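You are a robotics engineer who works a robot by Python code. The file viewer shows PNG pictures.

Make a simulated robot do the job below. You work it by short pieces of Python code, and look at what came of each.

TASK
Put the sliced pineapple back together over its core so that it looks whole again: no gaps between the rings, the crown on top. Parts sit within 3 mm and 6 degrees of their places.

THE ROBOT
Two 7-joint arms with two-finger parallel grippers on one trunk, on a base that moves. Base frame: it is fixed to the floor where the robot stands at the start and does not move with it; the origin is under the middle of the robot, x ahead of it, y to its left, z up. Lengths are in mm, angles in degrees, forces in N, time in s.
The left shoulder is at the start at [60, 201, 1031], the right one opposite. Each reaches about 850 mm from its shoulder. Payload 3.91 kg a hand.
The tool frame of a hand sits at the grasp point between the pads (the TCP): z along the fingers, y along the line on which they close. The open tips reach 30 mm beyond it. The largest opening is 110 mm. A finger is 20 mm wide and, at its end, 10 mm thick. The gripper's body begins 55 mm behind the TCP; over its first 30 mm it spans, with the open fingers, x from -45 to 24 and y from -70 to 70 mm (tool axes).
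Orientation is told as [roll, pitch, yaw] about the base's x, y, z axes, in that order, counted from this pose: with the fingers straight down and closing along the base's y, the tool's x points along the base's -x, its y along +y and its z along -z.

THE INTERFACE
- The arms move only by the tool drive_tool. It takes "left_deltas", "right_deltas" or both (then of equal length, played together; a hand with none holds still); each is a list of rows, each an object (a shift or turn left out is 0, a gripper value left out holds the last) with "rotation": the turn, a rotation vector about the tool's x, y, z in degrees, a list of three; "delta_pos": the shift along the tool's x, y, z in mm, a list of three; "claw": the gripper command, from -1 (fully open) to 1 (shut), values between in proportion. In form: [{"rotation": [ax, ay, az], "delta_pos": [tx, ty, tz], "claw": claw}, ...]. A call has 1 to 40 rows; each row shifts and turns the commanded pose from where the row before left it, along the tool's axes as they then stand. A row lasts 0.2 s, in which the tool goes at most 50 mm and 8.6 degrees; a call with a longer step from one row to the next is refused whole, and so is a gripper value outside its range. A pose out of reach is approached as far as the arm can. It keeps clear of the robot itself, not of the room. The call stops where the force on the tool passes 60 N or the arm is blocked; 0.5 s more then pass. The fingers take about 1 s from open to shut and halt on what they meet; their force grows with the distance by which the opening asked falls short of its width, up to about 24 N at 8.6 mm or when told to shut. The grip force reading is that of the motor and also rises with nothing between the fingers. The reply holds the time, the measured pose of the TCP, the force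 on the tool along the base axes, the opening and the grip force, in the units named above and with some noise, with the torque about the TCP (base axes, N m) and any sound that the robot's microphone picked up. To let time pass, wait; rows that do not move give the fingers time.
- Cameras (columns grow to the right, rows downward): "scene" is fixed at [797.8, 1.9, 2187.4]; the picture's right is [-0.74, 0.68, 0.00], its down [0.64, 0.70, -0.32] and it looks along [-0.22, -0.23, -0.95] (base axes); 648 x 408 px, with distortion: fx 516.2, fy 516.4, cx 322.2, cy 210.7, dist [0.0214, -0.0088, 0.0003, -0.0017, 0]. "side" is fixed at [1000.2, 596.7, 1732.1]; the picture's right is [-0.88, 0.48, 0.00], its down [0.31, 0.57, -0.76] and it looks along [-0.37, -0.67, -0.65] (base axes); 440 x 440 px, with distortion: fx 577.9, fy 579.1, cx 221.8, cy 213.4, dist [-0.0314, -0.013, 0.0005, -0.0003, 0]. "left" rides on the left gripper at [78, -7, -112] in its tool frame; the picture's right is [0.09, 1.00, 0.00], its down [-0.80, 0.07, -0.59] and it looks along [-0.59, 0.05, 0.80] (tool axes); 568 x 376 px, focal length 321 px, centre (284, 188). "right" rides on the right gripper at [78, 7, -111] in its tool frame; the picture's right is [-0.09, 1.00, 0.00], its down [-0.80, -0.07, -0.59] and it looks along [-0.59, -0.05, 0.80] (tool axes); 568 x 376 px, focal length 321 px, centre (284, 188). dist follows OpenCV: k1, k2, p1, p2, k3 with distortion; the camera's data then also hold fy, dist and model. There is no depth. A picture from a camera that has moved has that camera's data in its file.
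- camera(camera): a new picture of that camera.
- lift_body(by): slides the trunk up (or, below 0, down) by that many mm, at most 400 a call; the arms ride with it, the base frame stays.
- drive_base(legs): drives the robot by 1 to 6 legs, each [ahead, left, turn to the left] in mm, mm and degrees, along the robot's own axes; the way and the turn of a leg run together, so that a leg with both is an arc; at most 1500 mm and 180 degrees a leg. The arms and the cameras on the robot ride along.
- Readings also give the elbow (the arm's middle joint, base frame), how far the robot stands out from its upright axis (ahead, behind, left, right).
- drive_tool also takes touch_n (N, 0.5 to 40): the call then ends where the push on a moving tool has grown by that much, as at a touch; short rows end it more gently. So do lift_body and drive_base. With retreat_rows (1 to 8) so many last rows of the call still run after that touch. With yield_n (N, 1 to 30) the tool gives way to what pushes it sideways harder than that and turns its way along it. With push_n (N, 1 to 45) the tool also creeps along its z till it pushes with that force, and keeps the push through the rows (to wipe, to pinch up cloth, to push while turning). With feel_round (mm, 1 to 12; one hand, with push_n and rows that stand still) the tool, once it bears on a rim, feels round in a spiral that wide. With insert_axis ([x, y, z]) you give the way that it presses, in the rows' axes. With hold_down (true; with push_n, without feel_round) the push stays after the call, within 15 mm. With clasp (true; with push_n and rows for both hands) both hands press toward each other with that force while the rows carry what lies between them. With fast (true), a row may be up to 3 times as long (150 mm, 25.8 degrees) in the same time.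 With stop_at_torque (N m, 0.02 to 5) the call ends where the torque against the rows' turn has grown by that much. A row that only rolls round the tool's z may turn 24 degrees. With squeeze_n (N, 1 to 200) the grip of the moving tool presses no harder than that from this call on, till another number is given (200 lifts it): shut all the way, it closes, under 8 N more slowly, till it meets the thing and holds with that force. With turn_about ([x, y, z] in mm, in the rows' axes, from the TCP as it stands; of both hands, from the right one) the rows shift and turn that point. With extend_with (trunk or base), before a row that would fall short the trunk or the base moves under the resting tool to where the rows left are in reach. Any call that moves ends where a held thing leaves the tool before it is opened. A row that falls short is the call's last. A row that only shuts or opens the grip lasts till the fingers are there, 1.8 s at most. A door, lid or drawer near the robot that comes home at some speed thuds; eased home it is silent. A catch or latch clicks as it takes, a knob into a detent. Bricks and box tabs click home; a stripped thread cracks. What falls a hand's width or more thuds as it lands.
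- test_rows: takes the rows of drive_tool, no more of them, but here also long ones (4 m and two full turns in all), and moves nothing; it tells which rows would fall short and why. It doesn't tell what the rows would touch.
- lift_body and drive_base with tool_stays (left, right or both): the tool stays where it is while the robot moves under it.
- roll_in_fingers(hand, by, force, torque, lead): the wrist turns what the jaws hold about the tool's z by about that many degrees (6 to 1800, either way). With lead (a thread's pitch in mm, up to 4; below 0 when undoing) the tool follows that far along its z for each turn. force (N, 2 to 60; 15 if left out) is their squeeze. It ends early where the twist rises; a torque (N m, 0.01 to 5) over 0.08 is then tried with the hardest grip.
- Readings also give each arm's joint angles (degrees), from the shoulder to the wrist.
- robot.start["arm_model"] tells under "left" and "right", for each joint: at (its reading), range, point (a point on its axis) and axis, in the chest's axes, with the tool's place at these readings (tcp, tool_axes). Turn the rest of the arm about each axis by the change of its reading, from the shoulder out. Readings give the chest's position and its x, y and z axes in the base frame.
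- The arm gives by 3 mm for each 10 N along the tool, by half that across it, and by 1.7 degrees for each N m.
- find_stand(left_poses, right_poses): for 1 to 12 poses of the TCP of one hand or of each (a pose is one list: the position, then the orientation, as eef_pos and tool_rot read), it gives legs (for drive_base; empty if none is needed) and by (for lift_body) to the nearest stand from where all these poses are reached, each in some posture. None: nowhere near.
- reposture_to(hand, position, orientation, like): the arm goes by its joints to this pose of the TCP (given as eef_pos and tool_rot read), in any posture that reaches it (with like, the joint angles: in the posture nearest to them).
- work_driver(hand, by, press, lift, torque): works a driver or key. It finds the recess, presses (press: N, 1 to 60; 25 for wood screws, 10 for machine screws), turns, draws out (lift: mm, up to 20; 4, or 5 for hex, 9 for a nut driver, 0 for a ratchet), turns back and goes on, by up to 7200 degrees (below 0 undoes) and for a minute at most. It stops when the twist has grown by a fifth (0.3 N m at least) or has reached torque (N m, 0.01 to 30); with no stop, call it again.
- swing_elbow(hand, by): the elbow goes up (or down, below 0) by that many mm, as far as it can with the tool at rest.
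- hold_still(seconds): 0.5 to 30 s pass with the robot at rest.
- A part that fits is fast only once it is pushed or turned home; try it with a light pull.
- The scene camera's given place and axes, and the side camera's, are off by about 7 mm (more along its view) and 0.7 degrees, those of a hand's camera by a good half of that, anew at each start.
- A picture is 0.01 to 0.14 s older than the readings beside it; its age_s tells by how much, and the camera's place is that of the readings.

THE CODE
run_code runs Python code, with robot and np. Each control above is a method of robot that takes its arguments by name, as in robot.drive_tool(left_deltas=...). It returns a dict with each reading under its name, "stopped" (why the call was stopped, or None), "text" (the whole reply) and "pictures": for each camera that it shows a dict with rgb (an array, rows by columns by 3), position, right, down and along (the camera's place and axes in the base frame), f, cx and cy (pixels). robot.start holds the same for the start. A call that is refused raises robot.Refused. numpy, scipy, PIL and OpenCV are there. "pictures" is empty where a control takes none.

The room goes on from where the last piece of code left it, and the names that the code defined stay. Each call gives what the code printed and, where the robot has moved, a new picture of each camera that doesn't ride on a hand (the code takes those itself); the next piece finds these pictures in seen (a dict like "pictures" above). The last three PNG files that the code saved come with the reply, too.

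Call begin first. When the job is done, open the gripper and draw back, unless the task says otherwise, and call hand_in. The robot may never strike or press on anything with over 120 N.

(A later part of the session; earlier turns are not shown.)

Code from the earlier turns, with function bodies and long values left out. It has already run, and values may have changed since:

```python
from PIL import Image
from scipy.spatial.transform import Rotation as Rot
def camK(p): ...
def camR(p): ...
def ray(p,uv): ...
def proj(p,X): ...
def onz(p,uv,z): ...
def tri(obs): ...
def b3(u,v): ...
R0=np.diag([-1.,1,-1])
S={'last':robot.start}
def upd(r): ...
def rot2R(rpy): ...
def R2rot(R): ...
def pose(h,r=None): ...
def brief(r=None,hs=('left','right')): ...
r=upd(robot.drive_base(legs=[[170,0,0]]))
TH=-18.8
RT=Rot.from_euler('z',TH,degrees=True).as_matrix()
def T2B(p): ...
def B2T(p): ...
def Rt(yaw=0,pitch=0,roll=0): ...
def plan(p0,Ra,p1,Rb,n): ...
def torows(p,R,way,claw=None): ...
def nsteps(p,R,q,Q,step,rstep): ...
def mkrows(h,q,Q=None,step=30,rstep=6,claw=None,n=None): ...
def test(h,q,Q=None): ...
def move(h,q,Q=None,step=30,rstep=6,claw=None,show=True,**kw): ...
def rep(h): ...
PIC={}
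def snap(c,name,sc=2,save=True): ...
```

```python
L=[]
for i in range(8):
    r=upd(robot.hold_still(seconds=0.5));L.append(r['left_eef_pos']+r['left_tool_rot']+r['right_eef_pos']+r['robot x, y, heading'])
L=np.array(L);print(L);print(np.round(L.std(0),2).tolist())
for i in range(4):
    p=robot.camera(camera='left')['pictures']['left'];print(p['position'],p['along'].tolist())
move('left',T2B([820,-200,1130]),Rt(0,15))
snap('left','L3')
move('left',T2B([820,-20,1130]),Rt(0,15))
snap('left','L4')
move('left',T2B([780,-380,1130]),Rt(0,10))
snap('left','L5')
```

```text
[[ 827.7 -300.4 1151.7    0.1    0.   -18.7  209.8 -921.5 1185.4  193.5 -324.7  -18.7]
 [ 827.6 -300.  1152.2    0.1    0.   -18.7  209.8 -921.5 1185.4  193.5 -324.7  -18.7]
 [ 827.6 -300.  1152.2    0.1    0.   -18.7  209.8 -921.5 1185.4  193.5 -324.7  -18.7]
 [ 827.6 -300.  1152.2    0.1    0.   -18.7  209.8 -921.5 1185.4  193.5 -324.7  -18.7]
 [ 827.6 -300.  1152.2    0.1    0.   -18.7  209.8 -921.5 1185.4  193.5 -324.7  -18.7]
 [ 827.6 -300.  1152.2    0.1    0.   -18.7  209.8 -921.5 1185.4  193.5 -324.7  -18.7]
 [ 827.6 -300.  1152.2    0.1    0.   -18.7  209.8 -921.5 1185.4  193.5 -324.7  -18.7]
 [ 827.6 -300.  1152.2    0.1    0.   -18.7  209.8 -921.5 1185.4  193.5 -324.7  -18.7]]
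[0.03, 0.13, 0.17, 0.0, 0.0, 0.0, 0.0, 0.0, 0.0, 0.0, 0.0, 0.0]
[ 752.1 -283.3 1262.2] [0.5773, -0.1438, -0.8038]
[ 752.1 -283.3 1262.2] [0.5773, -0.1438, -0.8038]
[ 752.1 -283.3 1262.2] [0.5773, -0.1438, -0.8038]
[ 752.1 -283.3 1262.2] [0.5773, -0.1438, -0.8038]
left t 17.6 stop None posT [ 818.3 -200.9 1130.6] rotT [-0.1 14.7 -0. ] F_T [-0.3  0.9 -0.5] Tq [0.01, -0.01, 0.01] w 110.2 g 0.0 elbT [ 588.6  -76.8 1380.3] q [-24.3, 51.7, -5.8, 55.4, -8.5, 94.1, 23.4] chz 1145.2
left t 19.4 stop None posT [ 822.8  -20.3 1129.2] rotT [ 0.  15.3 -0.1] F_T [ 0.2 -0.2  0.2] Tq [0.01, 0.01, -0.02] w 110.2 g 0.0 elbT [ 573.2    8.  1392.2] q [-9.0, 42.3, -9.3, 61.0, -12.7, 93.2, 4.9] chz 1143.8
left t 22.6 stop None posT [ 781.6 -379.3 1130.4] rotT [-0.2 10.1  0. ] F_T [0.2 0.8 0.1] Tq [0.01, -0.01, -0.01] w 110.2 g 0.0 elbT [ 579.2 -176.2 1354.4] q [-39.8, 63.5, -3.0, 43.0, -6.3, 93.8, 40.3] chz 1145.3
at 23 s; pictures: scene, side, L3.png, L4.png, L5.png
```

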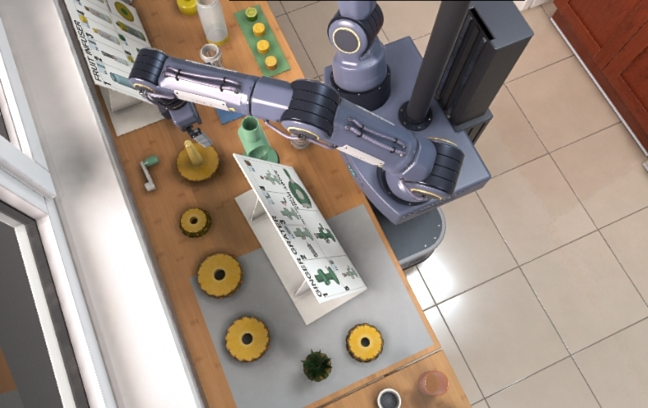

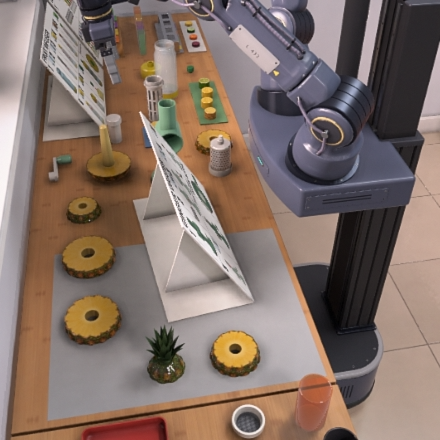

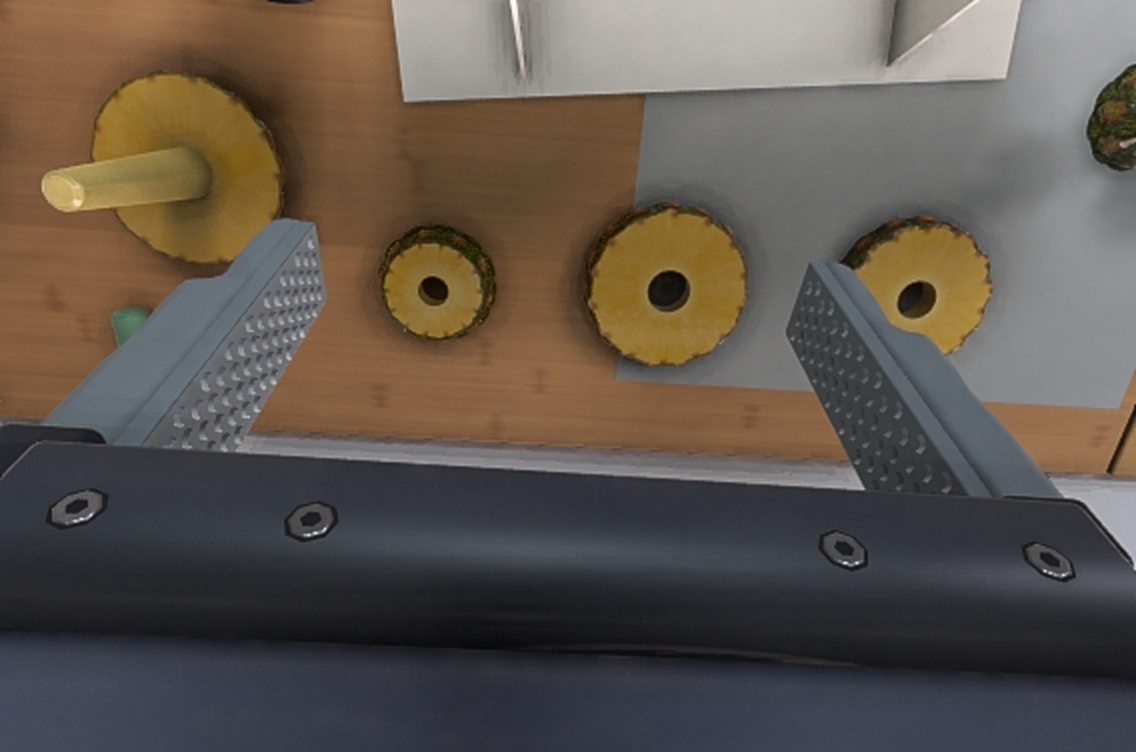

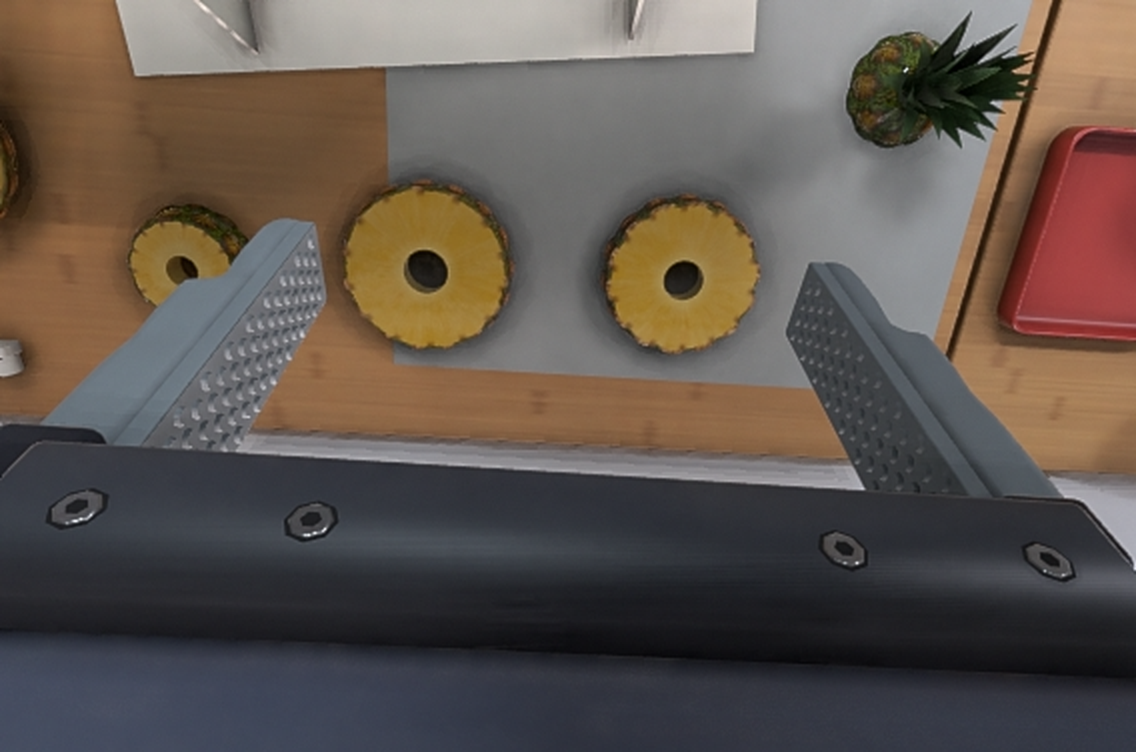

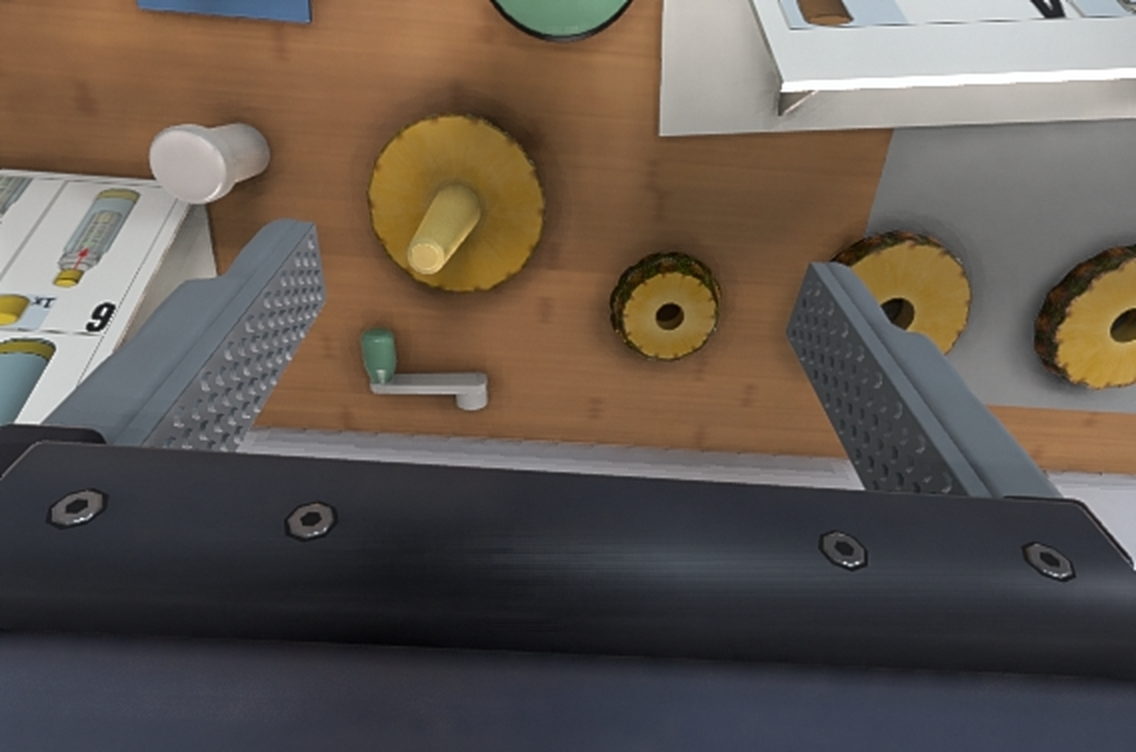

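```python
def b2(u,v): return ((u+.5)/2-.5,(v+.5)/2-.5)
obs={'A':{'L1':(698,66),'L2':(426,34),'L3':(668,291),'L4':(426,272)},
'B':{'L1':(972,79),'L2':(710,49),'L3':(916,300),'L4':(683,281)},
'E':{'L1':(437,62),'L2':(160,31),'L3':(433,291),'L5':(669,317)},
'core':{'L3':(63,192),'L5':(426,257)},
'mat':{'L1':(635,171),'L2':(396,146),'L3':(616,378),'L4':(395,363)},
'signb':{'L3':(405,101),'L4':(135,76),'L5':(660,135)}}
for k,o in obs.items():
    X,e=tri([(PIC[n],b2(*uv)) for n,uv in o.items()]);print(k,B2T(X),e)
for n,c in [('L4',(426,266)),('L4',(683,274)),('L5',(457,203)),('L5',(665,310))]:
    pass
def crop(name,box,sc=6,out=None):
    im=Image.fromarray(PIC[name]['rgb']).crop(box); im=im.resize((im.width*sc,im.height*sc),Image.BICUBIC); im.save(out or f'{name}_c.png')
crop('L4',(160,80,400,190),7)
crop('L5',(170,45,380,190),7)
```

```text
A [ 881.  -113.7  791. ] [1.6 1.4 0.8 2.1]
B [873.2  74.7 790.2] [2.3 1.3 1.4 2.1]
E [ 893.9 -287.9  791.1] [1.6 0.6 1.6 0.5]
core [ 824.4 -449.2  920.3] [0.7 0.7]
mat [ 961.5 -142.3  771.5] [1.8 1.1 0.6 2.1]
signb [ 767.3 -311.6  772.9] [0.6 1.5 1.5]
at 23 s; pictures: L4_c.png, L5_c.png
```

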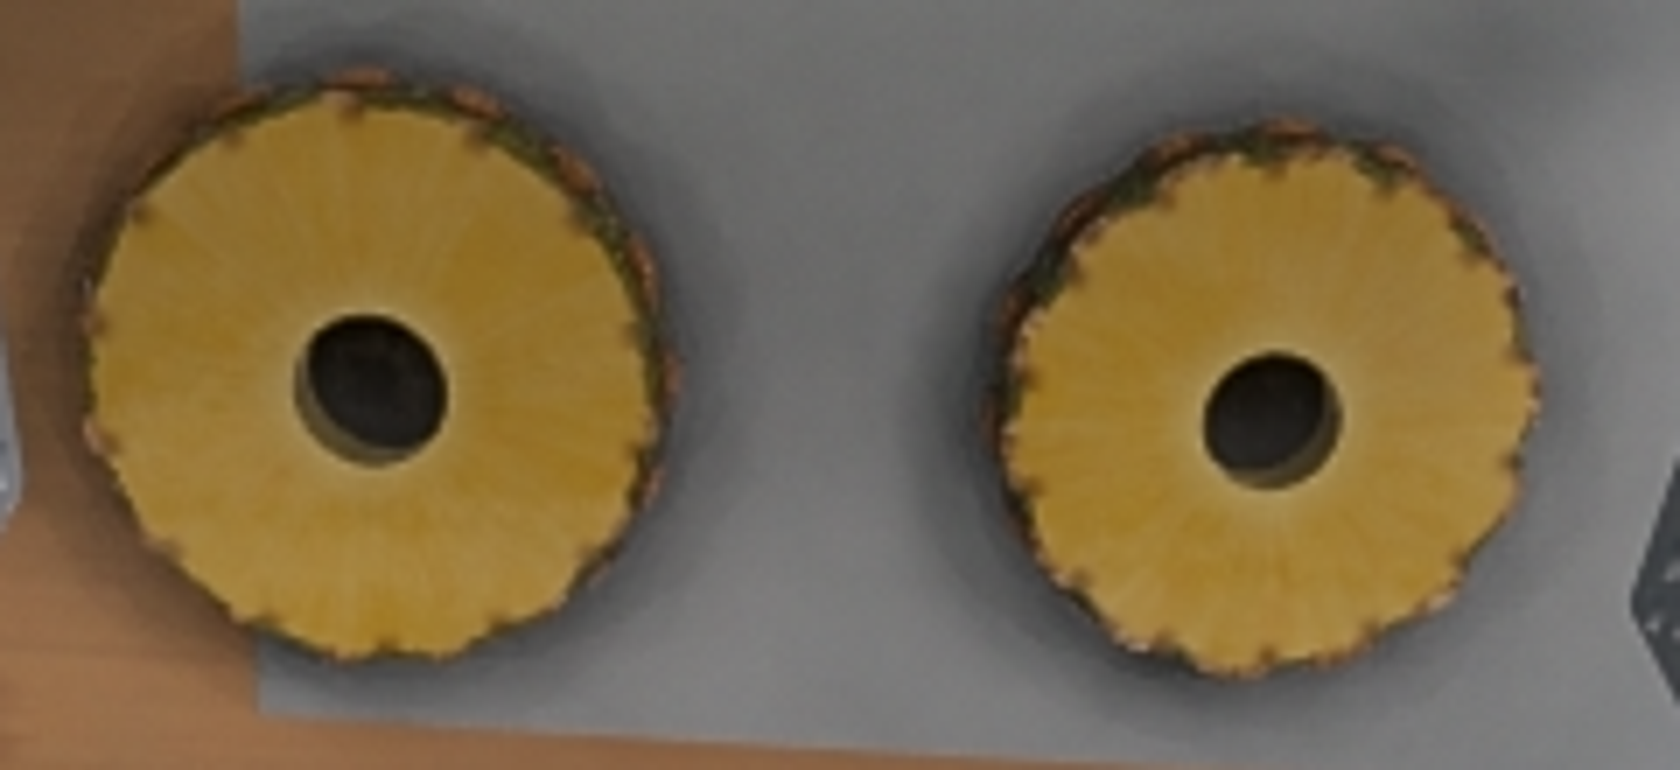

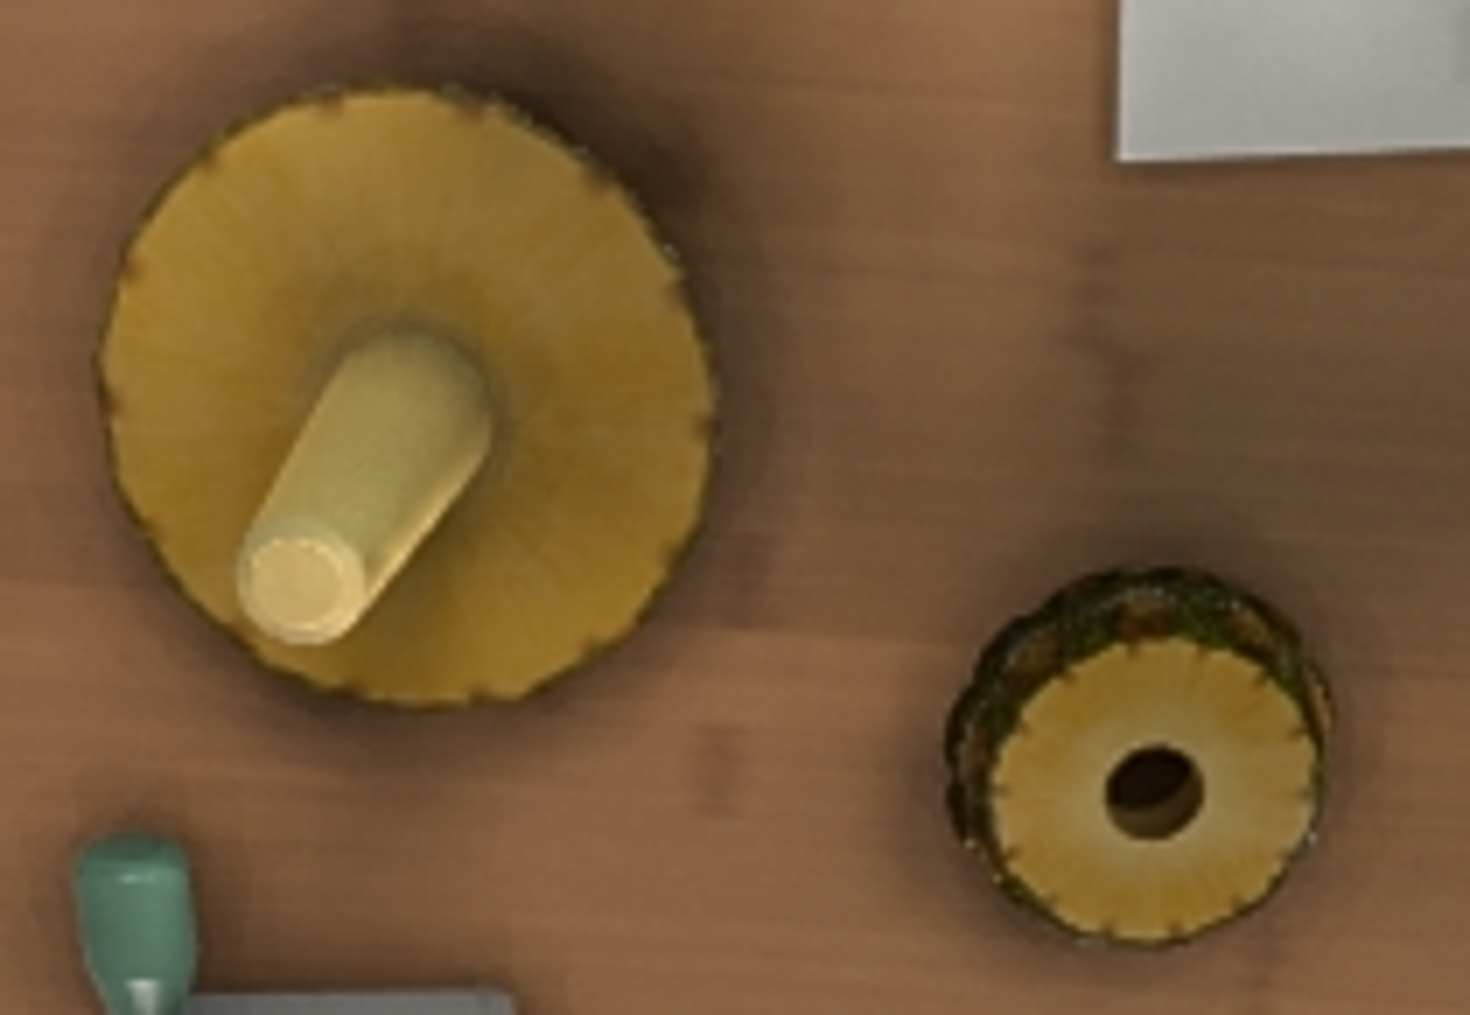

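```python
CMD={};CN={};LOG=[]
def reinit(h):
    CMD[h]=pose(h);CN[h]=1
def fuse(h,q,Q,nmax=6):
    p,R=pose(h);CN[h]=min(CN[h]+1,nmax);g=1/CN[h]
    d=p-q;rv=Rot.from_matrix(R@Q.T).as_rotvec()
    LOG.append((h,B2T(d),np.degrees(rv)))
    if np.linalg.norm(d)>7 or np.degrees(np.linalg.norm(rv))>2:
        print('   (cmd off by',B2T(d),np.degrees(rv),')');reinit(h);return
    CMD[h]=(q+g*d,Rot.from_rotvec(g*rv).as_matrix()@Q)
for h in('left','right'): reinit(h)
def mkrows(h,q,Q=None,step=30,rstep=6,claw=None,n=None,ease=False):
    p,R=CMD[h]; Q=R if Q is None else Q; q=np.array(q,float)
    n=n or nsteps(p,R,q,Q,step,rstep)
    s=np.arange(1,n+1)/n
    if ease: s=(1-np.cos(np.pi*s))/2
    return torows(p,R,plan(p,R,q,Q,s),claw)
def move(h,q,Q=None,step=30,rstep=6,claw=None,show=True,dofuse=True,**kw):
    Q=CMD[h][1] if Q is None else Q; q=np.array(q,float)
    rows=mkrows(h,q,Q,step,rstep,claw)
    for i in range(0,len(rows),40):
        r=upd(robot.drive_tool(**{h+'_deltas':rows[i:i+40]},**kw))
        if r['stopped']: break
    if r['stopped']: reinit(h)
    elif dofuse: fuse(h,q,Q)
    else: CMD[h]=(q,Q)
    if show: rep(h)
    return r
def snap(c,name,sc=2,save=True):
    r=robot.camera(camera=c);p=r['pictures'][c];PIC[name]=p
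    p['hand']=c
    if c in('left','right'): p['pose']=pose(c);p['cmd']=CMD[c]
    if save:
        im=Image.fromarray(p['rgb']); im.resize((im.width*sc,im.height*sc),Image.LANCZOS).save(f'{name}.png')
    return p
def Rside(side,tilt,yaw=0):
    # side=+1: hand on the +v side, camera outward, fingers pointing inward by tilt
    return RT@Rot.from_euler('z',yaw,degrees=True).as_matrix()@Rot.from_euler('x',-side*tilt,degrees=True).as_matrix()@Rot.from_euler('z',-90*side,degrees=True).as_matrix()@R0
print(np.round(RT.T@Rside(1,15),2).tolist(),np.round(RT.T@Rside(-1,15),2).tolist())
move('left',T2B([850,-330,1100]),Rside(1,0));snap('left','L6')
move('left',T2B([870,-100,1080]),Rside(1,0));snap('left','L7')
move('left',T2B([870,100,1080]),Rside(1,0));snap('left','L8')
print(LOG)
```

```text
[[-0.0, 1.0, -0.0], [0.97, 0.0, -0.26], [-0.26, -0.0, -0.97]] [[-0.0, -1.0, 0.0], [-0.97, 0.0, 0.26], [-0.26, 0.0, -0.97]]
left t 26.1 stop None posT [ 848.6 -331.5 1100.3] rotT [  0.3   0.1 -90.4] F_T [-1.  -0.4 -0.2] Tq [-0.02, 0.03, 0.02] w 110.2 g 0.1 elbT [ 606.6 -131.5 1342.7] q [-29.5, 62.7, 9.0, 46.7, -24.9, 83.4, -50.6] chz 1145.3
left t 28.3 stop None posT [ 869.5 -100.2 1082. ] rotT [  0.3   0.  -89.8] F_T [-0.6 -1.4  0.1] Tq [0.01, -0.02, 0.01] w 110.2 g 0.0 elbT [ 588.2    7.3 1374. ] q [-7.2, 46.0, 7.0, 66.8, -25.8, 73.3, -69.0] chz 1145.3
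left t 30.4 stop None posT [ 868.6  101.9 1079.8] rotT [  0.3   0.  -89.8] F_T [0.3 0.7 0. ] Tq [-0.01, -0.03, 0.0] w 110.2 g 0.0 elbT [ 564.9   85.3 1364.8] q [12.8, 41.7, 5.8, 61.4, -24.5, 75.0, -92.6] chz 1144.1
[('left', array([-1.4, -1.5,  0.3]), array([-0. , -0.3, -0.4])), ('left', array([-0.5, -0.2,  2. ]), array([-0.1, -0.3,  0.2])), ('left', array([-1.4,  1.9, -0.2]), array([-0.1, -0.3,  0.2]))]
at 30 s; pictures: scene, side, L6.png, L7.png, L8.png
```

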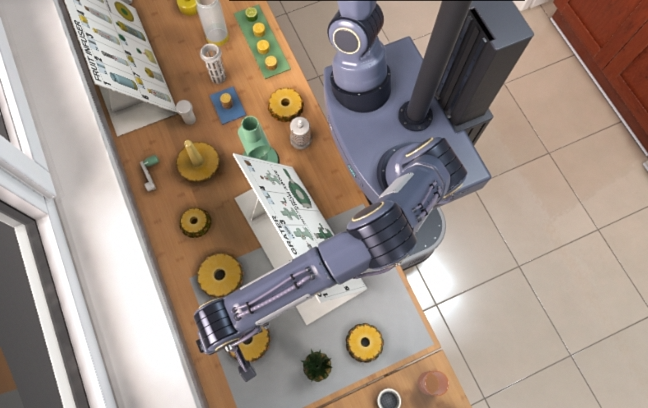

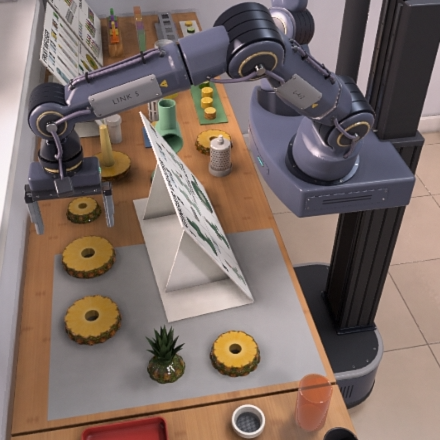

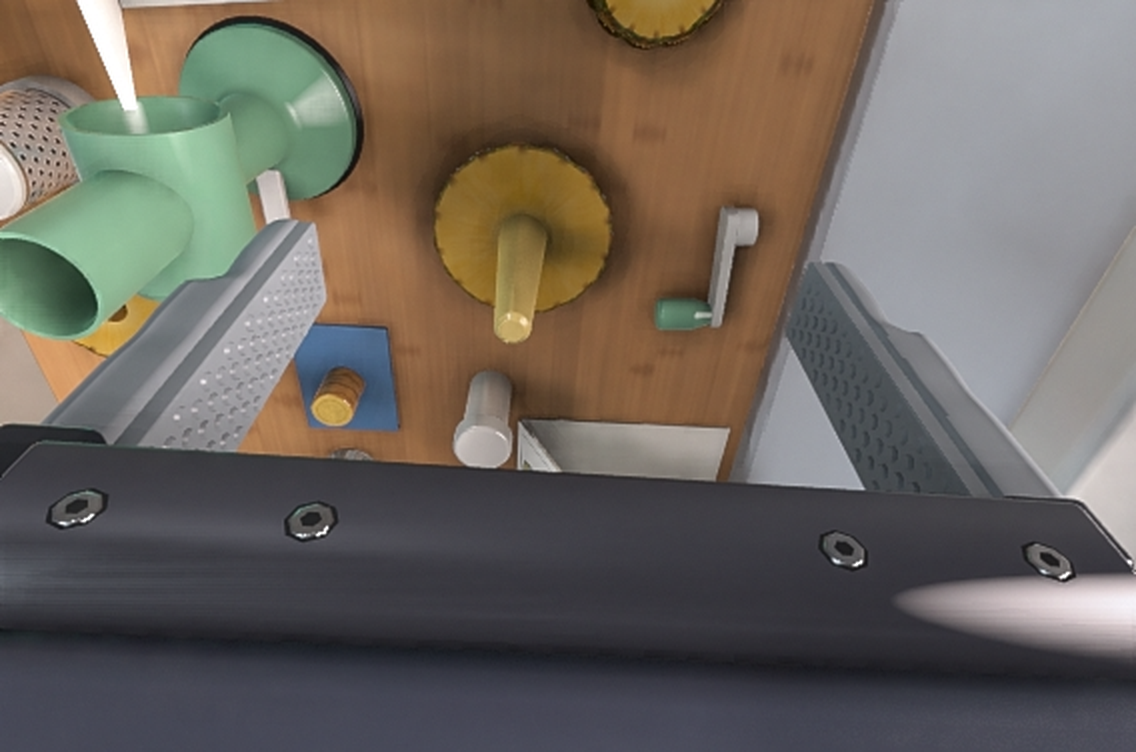

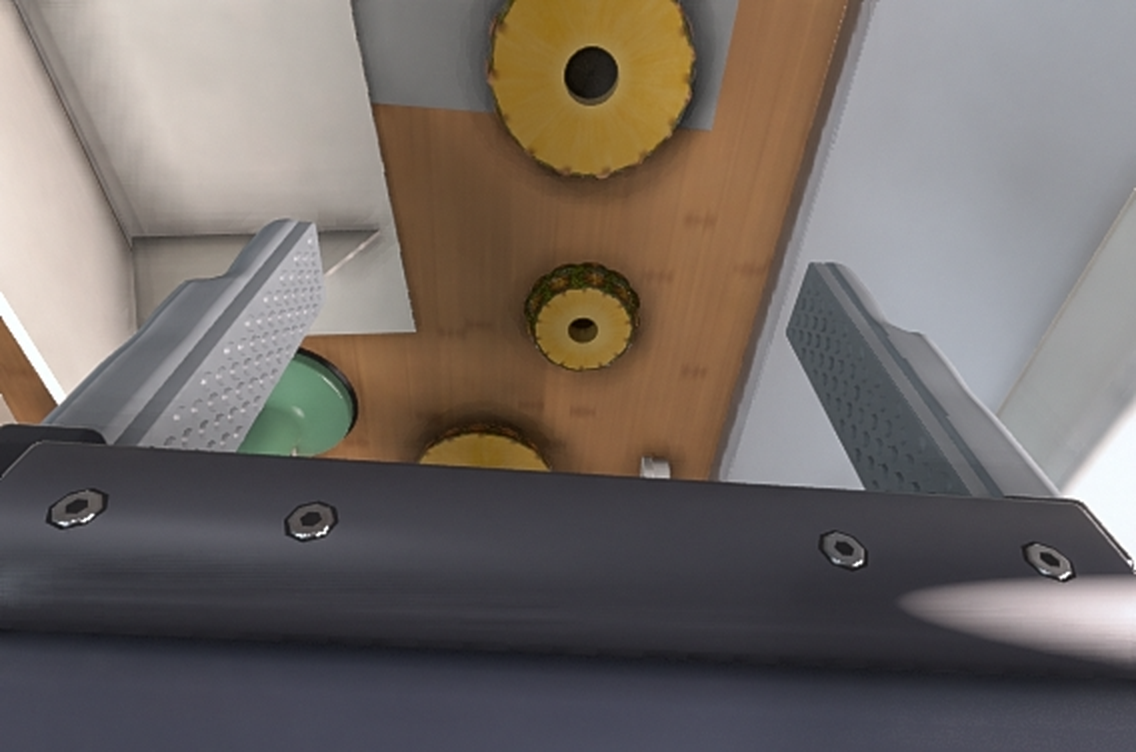

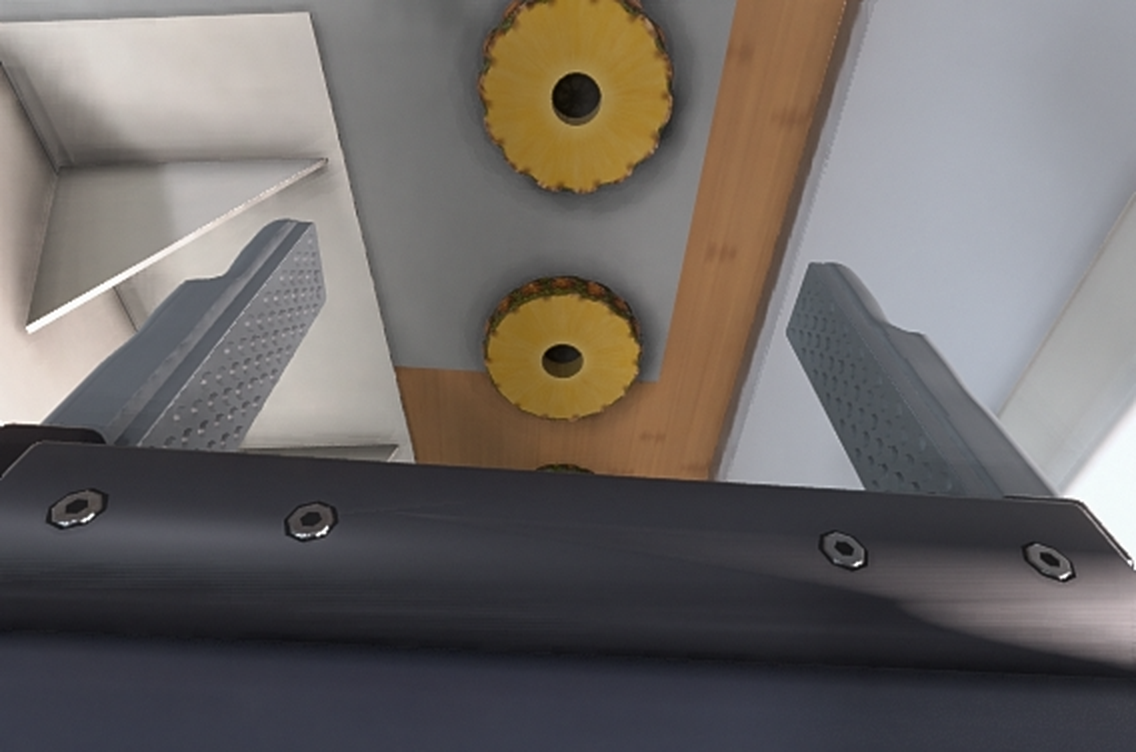

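```python
move('left',T2B([870,150,940]),Rside(1,0));snap('left','L9')
move('left',T2B([875,-40,940]),Rside(1,0));snap('left','L10')
move('left',T2B([860,-215,960]),Rside(1,0));snap('left','L11',save=False)
move('left',T2B([850,-370,1010]),Rside(1,0));snap('left','L12')
```

```text
left t 32.5 stop None posT [868.9 150.3 942.2] rotT [  0.2   0.  -89.8] F_T [ 0.8  0.3 -0.2] Tq [-0.01, 0.03, 0.0] w 110.2 g 0.1 elbT [ 598.1  115.6 1300.8] q [21.3, 53.3, 4.2, 62.1, -25.8, 60.3, -97.0] chz 1144.1
left t 34.4 stop None posT [872.8 -42.6 939.5] rotT [ -0.1   0.1 -89.9] F_T [0.1 1.2 0. ] Tq [-0.01, -0.05, 0.02] w 110.2 g 0.0 elbT [ 624.    26.8 1323.2] q [1.7, 55.4, 2.7, 72.2, -27.5, 55.4, -73.8] chz 1144.1
left t 36.7 stop None posT [ 860.6 -213.8  959. ] rotT [  0.    0.1 -89.9] F_T [0.  0.2 0.1] Tq [-0.01, -0.01, -0.02] w 110.2 g 0.1 elbT [ 631.2  -64.6 1322.5] q [-15.8, 61.7, 3.7, 68.1, -26.2, 59.3, -56.9] chz 1145.4
left t 38.4 stop None posT [ 847.8 -369.9 1010.6] rotT [ -0.1   0.2 -89.9] F_T [-0.2 -0.8  1. ] Tq [0.0, 0.01, 0.04] w 110.2 g 0.0 elbT [ 622.2 -167.4 1294.9] q [-31.1, 72.5, 6.0, 45.4, -23.3, 74.9, -47.8] chz 1144.9
at 38 s; pictures: scene, side, L9.png, L10.png, L12.png
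```

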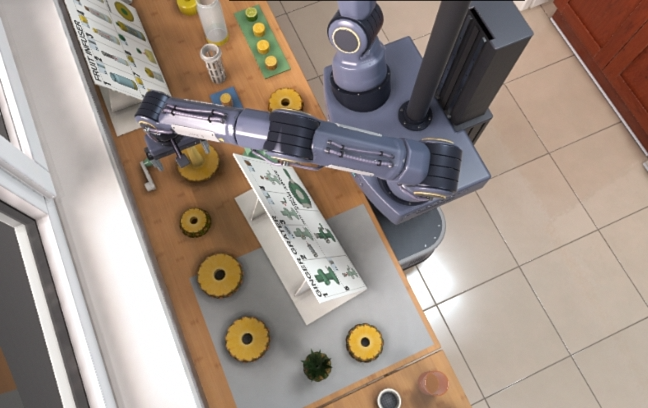

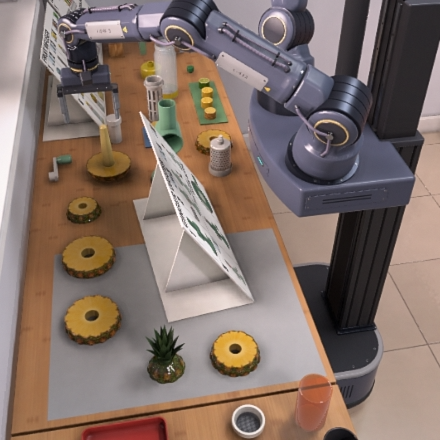

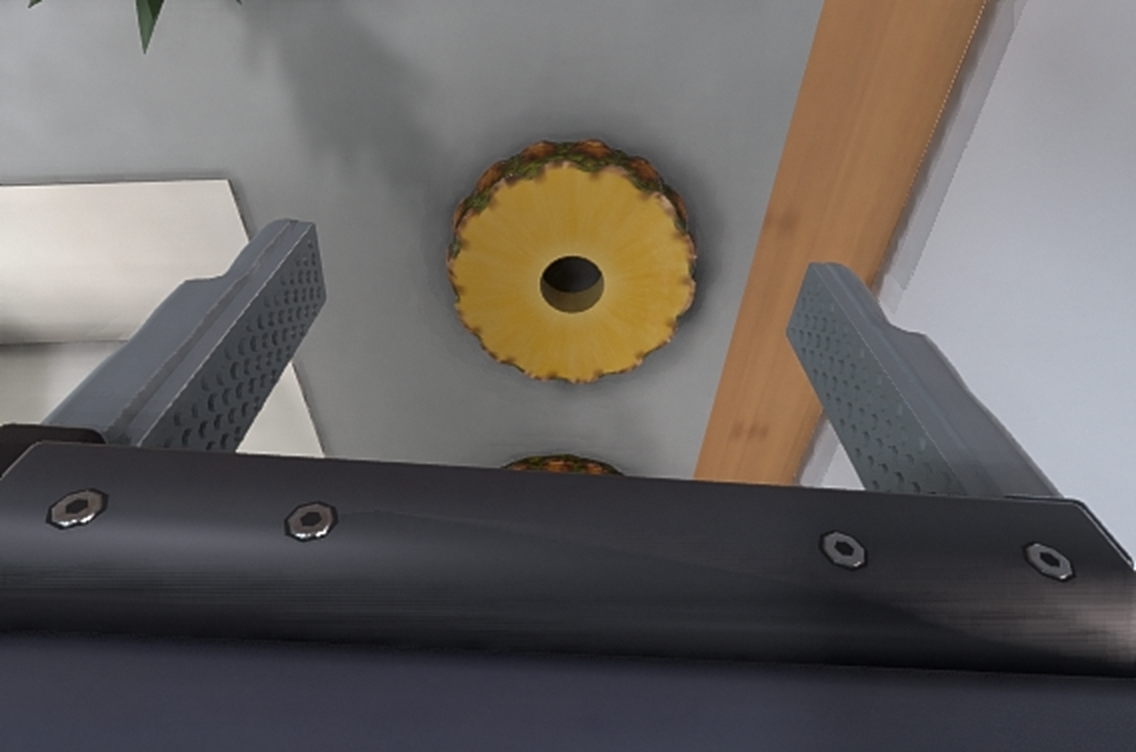

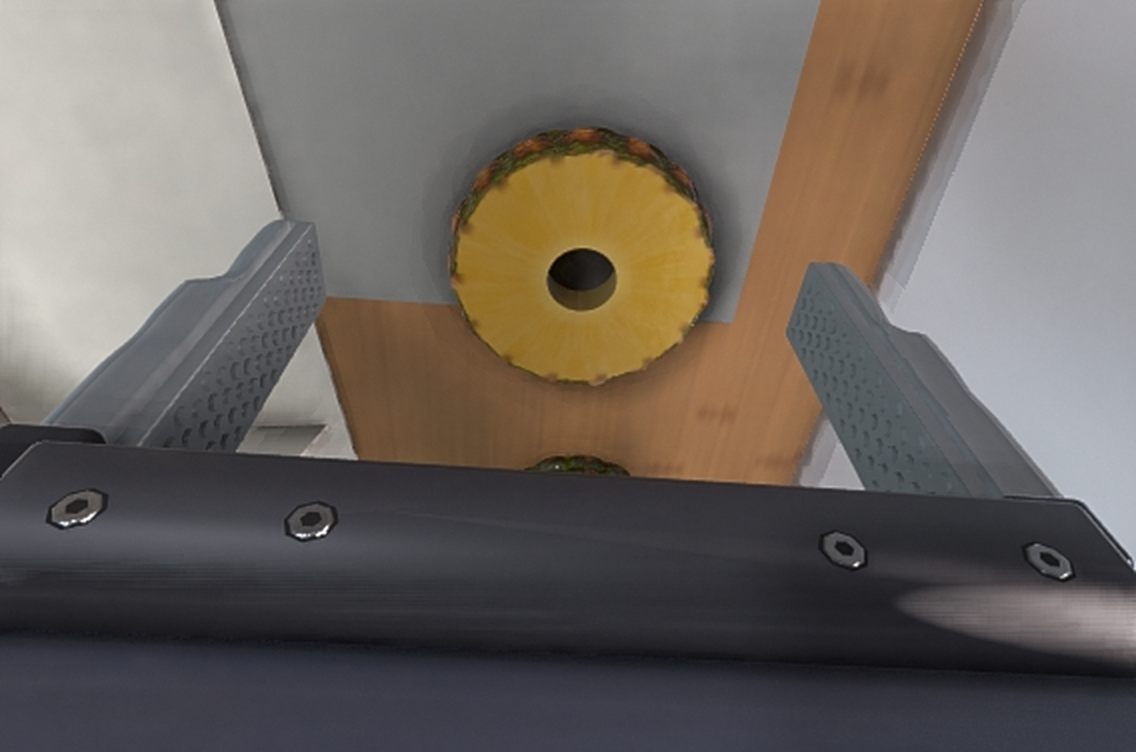

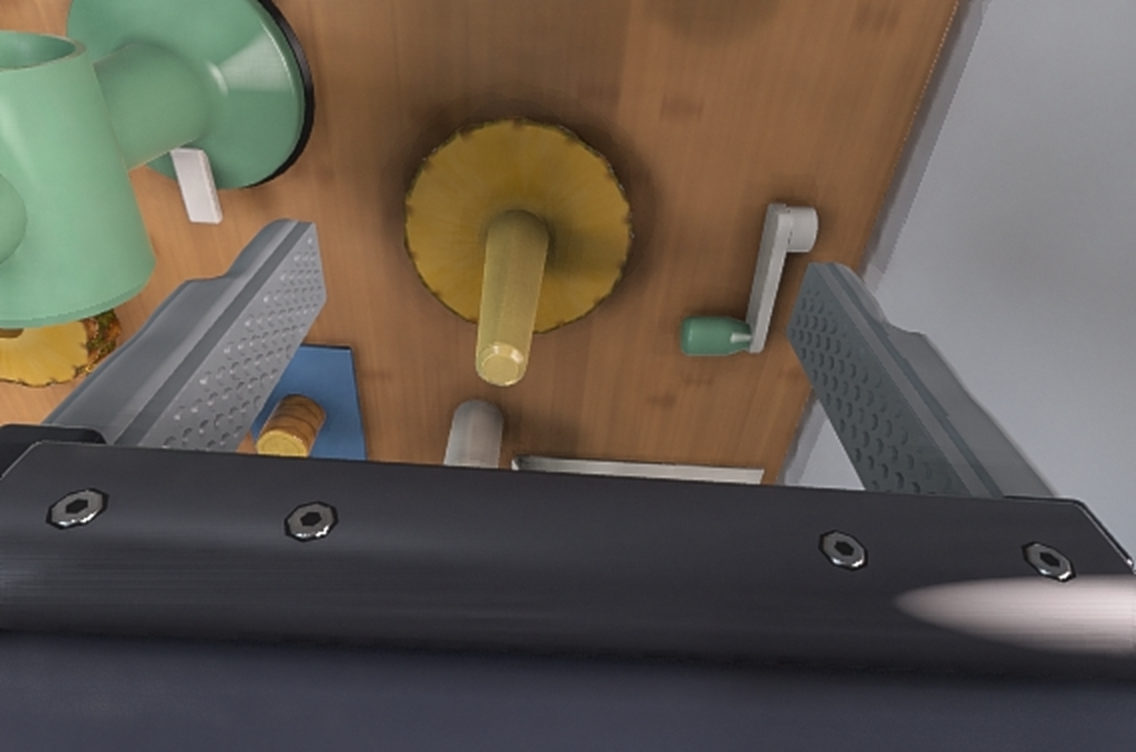

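```python
from scipy.ndimage import map_coordinates, gaussian_filter
from scipy.optimize import least_squares
def circ(c,r,n=48):
    a=np.arange(n)*2*np.pi/n
    return np.array(c)+r*np.c_[np.cos(a),np.sin(a),0*a]
def edges(p,c,r,kind,w=4,n=48):
    # c in base frame. kind 'hole': dark->light going out ; 'rim': yellow->not
    im=p['rgb'].astype(float)
    if kind=='hole': g=im.sum(2)/3
    else: g=-(im[...,1]-im[...,2]-0.0*im[...,0])
    g=gaussian_filter(g,0.6)
    out=[];ts=np.linspace(-w,w,41)
    for i,a in enumerate(np.arange(n)*2*np.pi/n):
        X=np.array(c)+(r+ts)[:,None]*np.array([np.cos(a),np.sin(a),0])
        uv=proj(p,X)
        if uv.min()<2 or uv[:,0].max()>im.shape[1]-3 or uv[:,1].max()>im.shape[0]-3: continue
        v=map_coordinates(g,[uv[:,1],uv[:,0]],order=1);d=np.gradient(v)
        d=gaussian_filter(d,1.5);k=d.argmax()
        if k<2 or k>38: continue
        lo=max(0,k-3);hi=k+4;ww=np.clip(d[lo:hi]-0.5*d[k],0,None)
        out.append((uv[lo:hi]*ww[:,None]).sum(0)/ww.sum())
    return np.array(out)
def fitc(P):
    A=np.c_[2*P[:,:2],np.ones(len(P))];m=np.ones(len(P),bool)
    for _ in range(4):
        s=np.linalg.lstsq(A[m],(P[m,:2]**2).sum(1),rcond=None)[0];r=np.sqrt(s[2]+s[0]**2+s[1]**2)
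        e=np.linalg.norm(P[:,:2]-s[:2],axis=1)-r;m=np.abs(e)<max(0.3,2*np.median(np.abs(e))*1.48)
    return np.array([s[0],s[1],P[:,2].mean()]),r,e[m].std()
def holefit(p,uv,z,r,kind='hole',w=4):
    c=onz(p,uv,z)
    for _ in range(3):
        E=edges(p,c,r,kind,w);c,r,s=fitc(onz(p,E,z))
    return c,r,s,proj(p,c)
obs['A'].update({'L7':(591,76),'L8':(562,361),'L10':(582,279)})
obs['B'].update({'L8':(576,99),'L9':(572,284)})
obs['E'].update({'L7':(582,330)})
obs['E']['L11']=tuple(proj(PIC['L11'],T2B([893,-288,791]))*2)
obs['core'].update({'L6':(513,326),'L12':(501,360)})
obs['mat'].update({'L7':(710,129),'L8':(660,381),'L10':(732,323)})
obs['signb'].update({'L7':(415,332)})
OB={}
for k,r0 in [('A',15.8),('B',14.4),('E',10.5)]:
    for n,uv in obs[k].items():
        c,r,s,u=holefit(PIC[n],b2(*uv),791,r0);print(k,n,B2T(c),round(2*r,1),round(s,2),u-b2(*uv));OB[(k,n)]=u
for k in['core','mat','signb']:
    for n,uv in obs[k].items(): OB[(k,n)]=np.array(b2(*uv))
```

```text
A L1 [ 879.5 -114.7  791. ] 31.5 0.22 [-0.3 -0.1]
A L2 [ 880.2 -114.   791. ] 31.6 0.2 [-0.2  0.5]
A L3 [ 882.  -113.3  791. ] 31.6 0.11 [0.3 0.1]
A L4 [ 882.8 -113.8  791. ] 31.8 0.23 [-0.4 -0.3]
A L7 [ 884.4 -102.   791. ] 31.5 0.2 [-0.   0.2]
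A L8 [ 883.8 -100.   791. ] 31.4 0.2 [ 0. -0.]
A L10 [ 883.9 -101.8  791. ] 31.8 0.13 [-0.3  0.6]
B L1 [871.7  72.8 791. ] 29.1 0.2 [0.3 0.3]
B L2 [871.9  74.3 791. ] 29.3 0.22 [0.2 0.1]
B L3 [873.7  75.8 791. ] 29.0 0.2 [ 0.2 -0.2]
B L4 [874.5  75.4 791. ] 29.1 0.14 [-0.  -0.3]
B L8 [876.3  87.7 791. ] 29.2 0.17 [-0.   0.2]
B L9 [876.1  87.5 791. ] 29.3 0.13 [-0.1  0.4]
E L1 [ 892.5 -288.1  791. ] 21.9 0.2 [0.2 0.2]
E L2 [ 893.4 -288.   791. ] 22.1 0.16 [-0.3  0. ]
E L3 [ 895.7 -288.   791. ] 22.1 0.19 [-0.1  0.1]
E L5 [ 893.9 -287.9  791. ] 21.8 0.18 [ 0.1 -0.3]
E L7 [ 897.2 -275.   791. ] 21.9 0.17 [0.3 0.1]
code11:22: RuntimeWarning: invalid value encountered in divide
  out.append((uv[lo:hi]*ww[:,None]).sum(0)/ww.sum())
Traceback (most recent call last):
  File "code11", line 45, in <module>
    c,r,s,u=holefit(PIC[n],b2(*uv),791,r0);print(k,n,B2T(c),round(2*r,1),round(s,2),u-b2(*uv));OB[(k,n)]=u
            ~~~~~~~^^^^^^^^^^^^^^^^^^^^^^^
  File "code11", line 33, in holefit
    E=edges(p,c,r,kind,w);c,r,s=fitc(onz(p,E,z))
                                ~~~~^^^^^^^^^^^^
  File "code11", line 27, in fitc
    s=np.linalg.lstsq(A[m],(P[m,:2]**2).sum(1),rcond=None)[0];r=np.sqrt(s[2]+s[0]**2+s[1]**2)
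      ~~~~~~~~~~~~~~~^^^^^^^^^^^^^^^^^^^^^^^^^^^^^^^^^^^^^
numpy.linalg.LinAlgError: SVD did not converge in Linear Least Squares
at 38 s; pictures: none, as the robot has not moved
```

```python
c,r,s,u=holefit(PIC['L11'],proj(PIC['L11'],T2B([897,-276,791])),791,11);print(B2T(c),r,s);OB[('E','L11')]=u
for k in['core','mat','signb']:
    for n,uv in obs[k].items(): OB[(k,n)]=np.array(b2(*uv))
# nominal camera in tool frame
NOM={}
def nominal(h):
    L=[(p['pose'][1].T@(p['position']-p['pose'][0]),p['pose'][1].T@camR(p).T) for n,p in PIC.items() if p['hand']==h]
    print(np.round([l[0] for l in L],1).tolist())
    NOM[h]=(np.mean([l[0] for l in L],0),Rot.from_matrix([l[1] for l in L]).mean().as_matrix())
nominal('left')
CAL={'left':np.zeros(6),'right':np.zeros(6),'scene':np.zeros(6),'side':np.zeros(6)}
def tpose(p):
    if 'cmd' in p:
        (a,A),(b,B)=p['pose'],p['cmd']
        return 0.5*(a+b),Rot.from_matrix([A,B]).mean().as_matrix()
    return p['pose']
def cal(p,x=None,e=np.zeros(6)):
    h=p['hand'];x=CAL[h] if x is None else x;q=dict(p)
    if h in NOM:
        t,R=tpose(p);t=t+e[:3];R=Rot.from_rotvec(np.radians(e[3:])).as_matrix()@R
        q['position']=t+R@(NOM[h][0]+x[:3]);M=R@NOM[h][1]@Rot.from_rotvec(np.radians(x[3:])).as_matrix()
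    else:
        q['position']=p['position']+x[:3];M=Rot.from_matrix(camR(p).T).as_matrix()@Rot.from_rotvec(np.radians(x[3:])).as_matrix()
    q['right'],q['down'],q['along']=M.T
    return q
PT={}
def BA(OB,verbose=True):
    ks=sorted({k for k,n in OB});ns=sorted({n for k,n in OB});hs=sorted({PIC[n]['hand'] for n in ns})
    X0=[PT[k] if k in PT else tri([(PIC[n],uv) for (kk,n),uv in OB.items() if kk==k])[0] for k in ks]
    x0=np.r_[np.ravel(X0),np.ravel([CAL[h] for h in hs]),np.zeros(6*len(ns))]
    def un(x):
        a=3*len(ks);b=a+6*len(hs)
        return dict(zip(ks,x[:a].reshape(-1,3))),dict(zip(hs,x[a:b].reshape(-1,6))),dict(zip(ns,x[b:].reshape(-1,6)))
    def f(x):
        X,C,E=un(x);cams={n:cal(PIC[n],C[PIC[n]['hand']],E[n]) for n in ns}
        r=[(proj(cams[n],X[k])-uv)/(0.25 if k in 'ABCDE' else 0.5) for (k,n),uv in OB.items()]
        r+=[C[h]/(np.r_[[4]*3,[.4]*3] if h in NOM else np.r_[[7]*3,[.7]*3]) for h in hs]
        r+=[E[n]/np.r_[[1.]*3,[.12]*3] for n in ns]
        return np.concatenate(r)
    s=least_squares(f,x0);X,C,E=un(s.x);PT.update(X);CAL.update(C)
    cov=np.linalg.inv(s.jac.T@s.jac);sd=un(np.sqrt(np.diag(cov)))
    if verbose:
        print('cost',s.cost*2,'nobs',2*len(OB))
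        for k in ks: print(k,B2T(X[k]),'sd',sd[0][k])
        for h in hs: print(h,np.round(C[h],2).tolist(),np.round(sd[1][h],2).tolist())
    return E
E=BA(OB)
for n in E: print(n,np.round(E[n],2).tolist())
# finger corners in tool frame
p=cal(PIC['L9']);t,R=tpose(PIC['L9'])
for y in(-55,55):
    for x in(10,-10): print(x,y,proj(p,t+R@np.array([x,y,30.]))*2+.5)
```

```text
[ 897.4 -275.7  791. ] 11.023002078820955 0.11258113155549623
[[78.3, -7.6, -111.7], [78.5, -8.2, -111.9], [77.3, -8.2, -111.2], [78.3, -8.0, -111.2], [77.9, -6.8, -111.1], [78.1, -7.1, -111.4], [77.5, -6.3, -111.0], [77.9, -5.4, -110.7], [77.4, -6.8, -110.1], [78.3, -7.5, -112.8], [77.9, -7.8, -110.2], [76.6, -7.5, -111.0]]
cost 25.753923098876104 nobs 68
A [ 887.8 -108.9  786.6] sd [0.7 0.7 3.4]
B [879.5  79.9 787.1] sd [0.8 0.8 3.4]
E [ 901.5 -283.2  786.2] sd [0.8 0.8 3.5]
core [ 831.3 -445.6  914.6] sd [1.  1.2 3.7]
mat [ 969.3 -137.4  765.3] sd [0.8 0.8 3.6]
signb [ 773.4 -307.   768.2] sd [1.  0.9 3.7]
left [-7.21, 2.6, 2.28, 0.02, 0.2, 0.02] [1.34, 1.18, 3.05, 0.19, 0.14, 0.14]
L1 [0.44, -0.28, 0.58, -0.01, -0.05, -0.0]
L10 [-0.23, -0.44, 0.08, -0.01, 0.02, 0.01]
L11 [0.4, 1.03, -0.54, 0.06, -0.02, 0.01]
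L12 [-0.15, -0.97, 0.67, -0.03, 0.01, 0.01]
L2 [0.04, -0.45, 0.23, -0.06, 0.0, -0.02]
L3 [-0.02, 0.65, -0.88, 0.08, 0.02, -0.02]
L4 [-0.44, -0.04, -0.11, -0.02, 0.03, -0.0]
L5 [0.01, 0.26, -0.21, 0.02, -0.01, -0.02]
L6 [-0.28, 0.01, 0.06, -0.0, 0.01, -0.01]
L7 [0.31, 0.01, 0.38, -0.02, -0.04, 0.04]
L8 [0.29, 0.12, -0.25, 0.02, -0.01, -0.0]
L9 [-0.38, 0.1, -0.01, 0.0, 0.01, -0.01]
10 -55 [320.8 210.9]
-10 -55 [332.3 289. ]
10 55 [796.5 250. ]
-10 55 [773.  322.4]
at 38 s; pictures: none, as the robot has not moved
```

```python
move('left',T2B([850,-370,1080]),Rside(1,0),show=False)
move('left',T2B([860,120,1100]),Rside(1,0))
move('right',T2B([560,-560,1150]),Rt(0,10));snap('right','R1')
move('right',T2B([800,-400,1130]),Rt(0,12));snap('right','R2')
move('right',T2B([830,-250,1130]),Rt(0,15));snap('right','R3')
```

```text
left t 44.0 stop None posT [ 860.7  117.4 1098.8] rotT [  0.    0.  -89.9] F_T [0.3 0.7 0. ] Tq [0.0, 0.01, 0.0] w 110.2 g 0.1 elbT [ 556.8   88.4 1373.6] q [12.5, 39.5, 3.2, 60.7, -22.4, 77.1, -95.5] chz 1145.2
right t 46.7 stop None posT [ 560.1 -558.3 1152.9] rotT [-0.1  9.8 -0.1] F_T [ 0.4  0.4 -0.1] Tq [-0.01, -0.01, -0.03] w 110.0 g 0.0 elbT [ 301.6 -537.6 1469.2] q [29.3, -8.7, 19.5, 116.8, -18.8, 78.6, -3.4] chz 1145.2
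right t 49.3 stop None posT [ 798.9 -397.1 1130.3] rotT [-0.2 12.1 -0.2] F_T [ 1.1  0.1 -0.2] Tq [0.01, 0.01, 0.0] w 110.0 g 0.1 elbT [ 567.3 -544.5 1376.7] q [3.4, 41.2, 28.0, 71.2, -31.8, 91.8, 28.6] chz 1145.6
right t 51.1 stop None posT [ 827.4 -250.1 1130.1] rotT [ 0.  15.2  0. ] F_T [-0.7  0.1 -0.1] Tq [-0.04, -0.01, 0.0] w 110.0 g 0.0 elbT [ 627.5 -436.8 1330.6] q [-14.7, 59.6, 27.5, 46.6, -31.2, 101.7, 37.5] chz 1145.3
at 51 s; pictures: scene, side, R1.png, R2.png, R3.png
```

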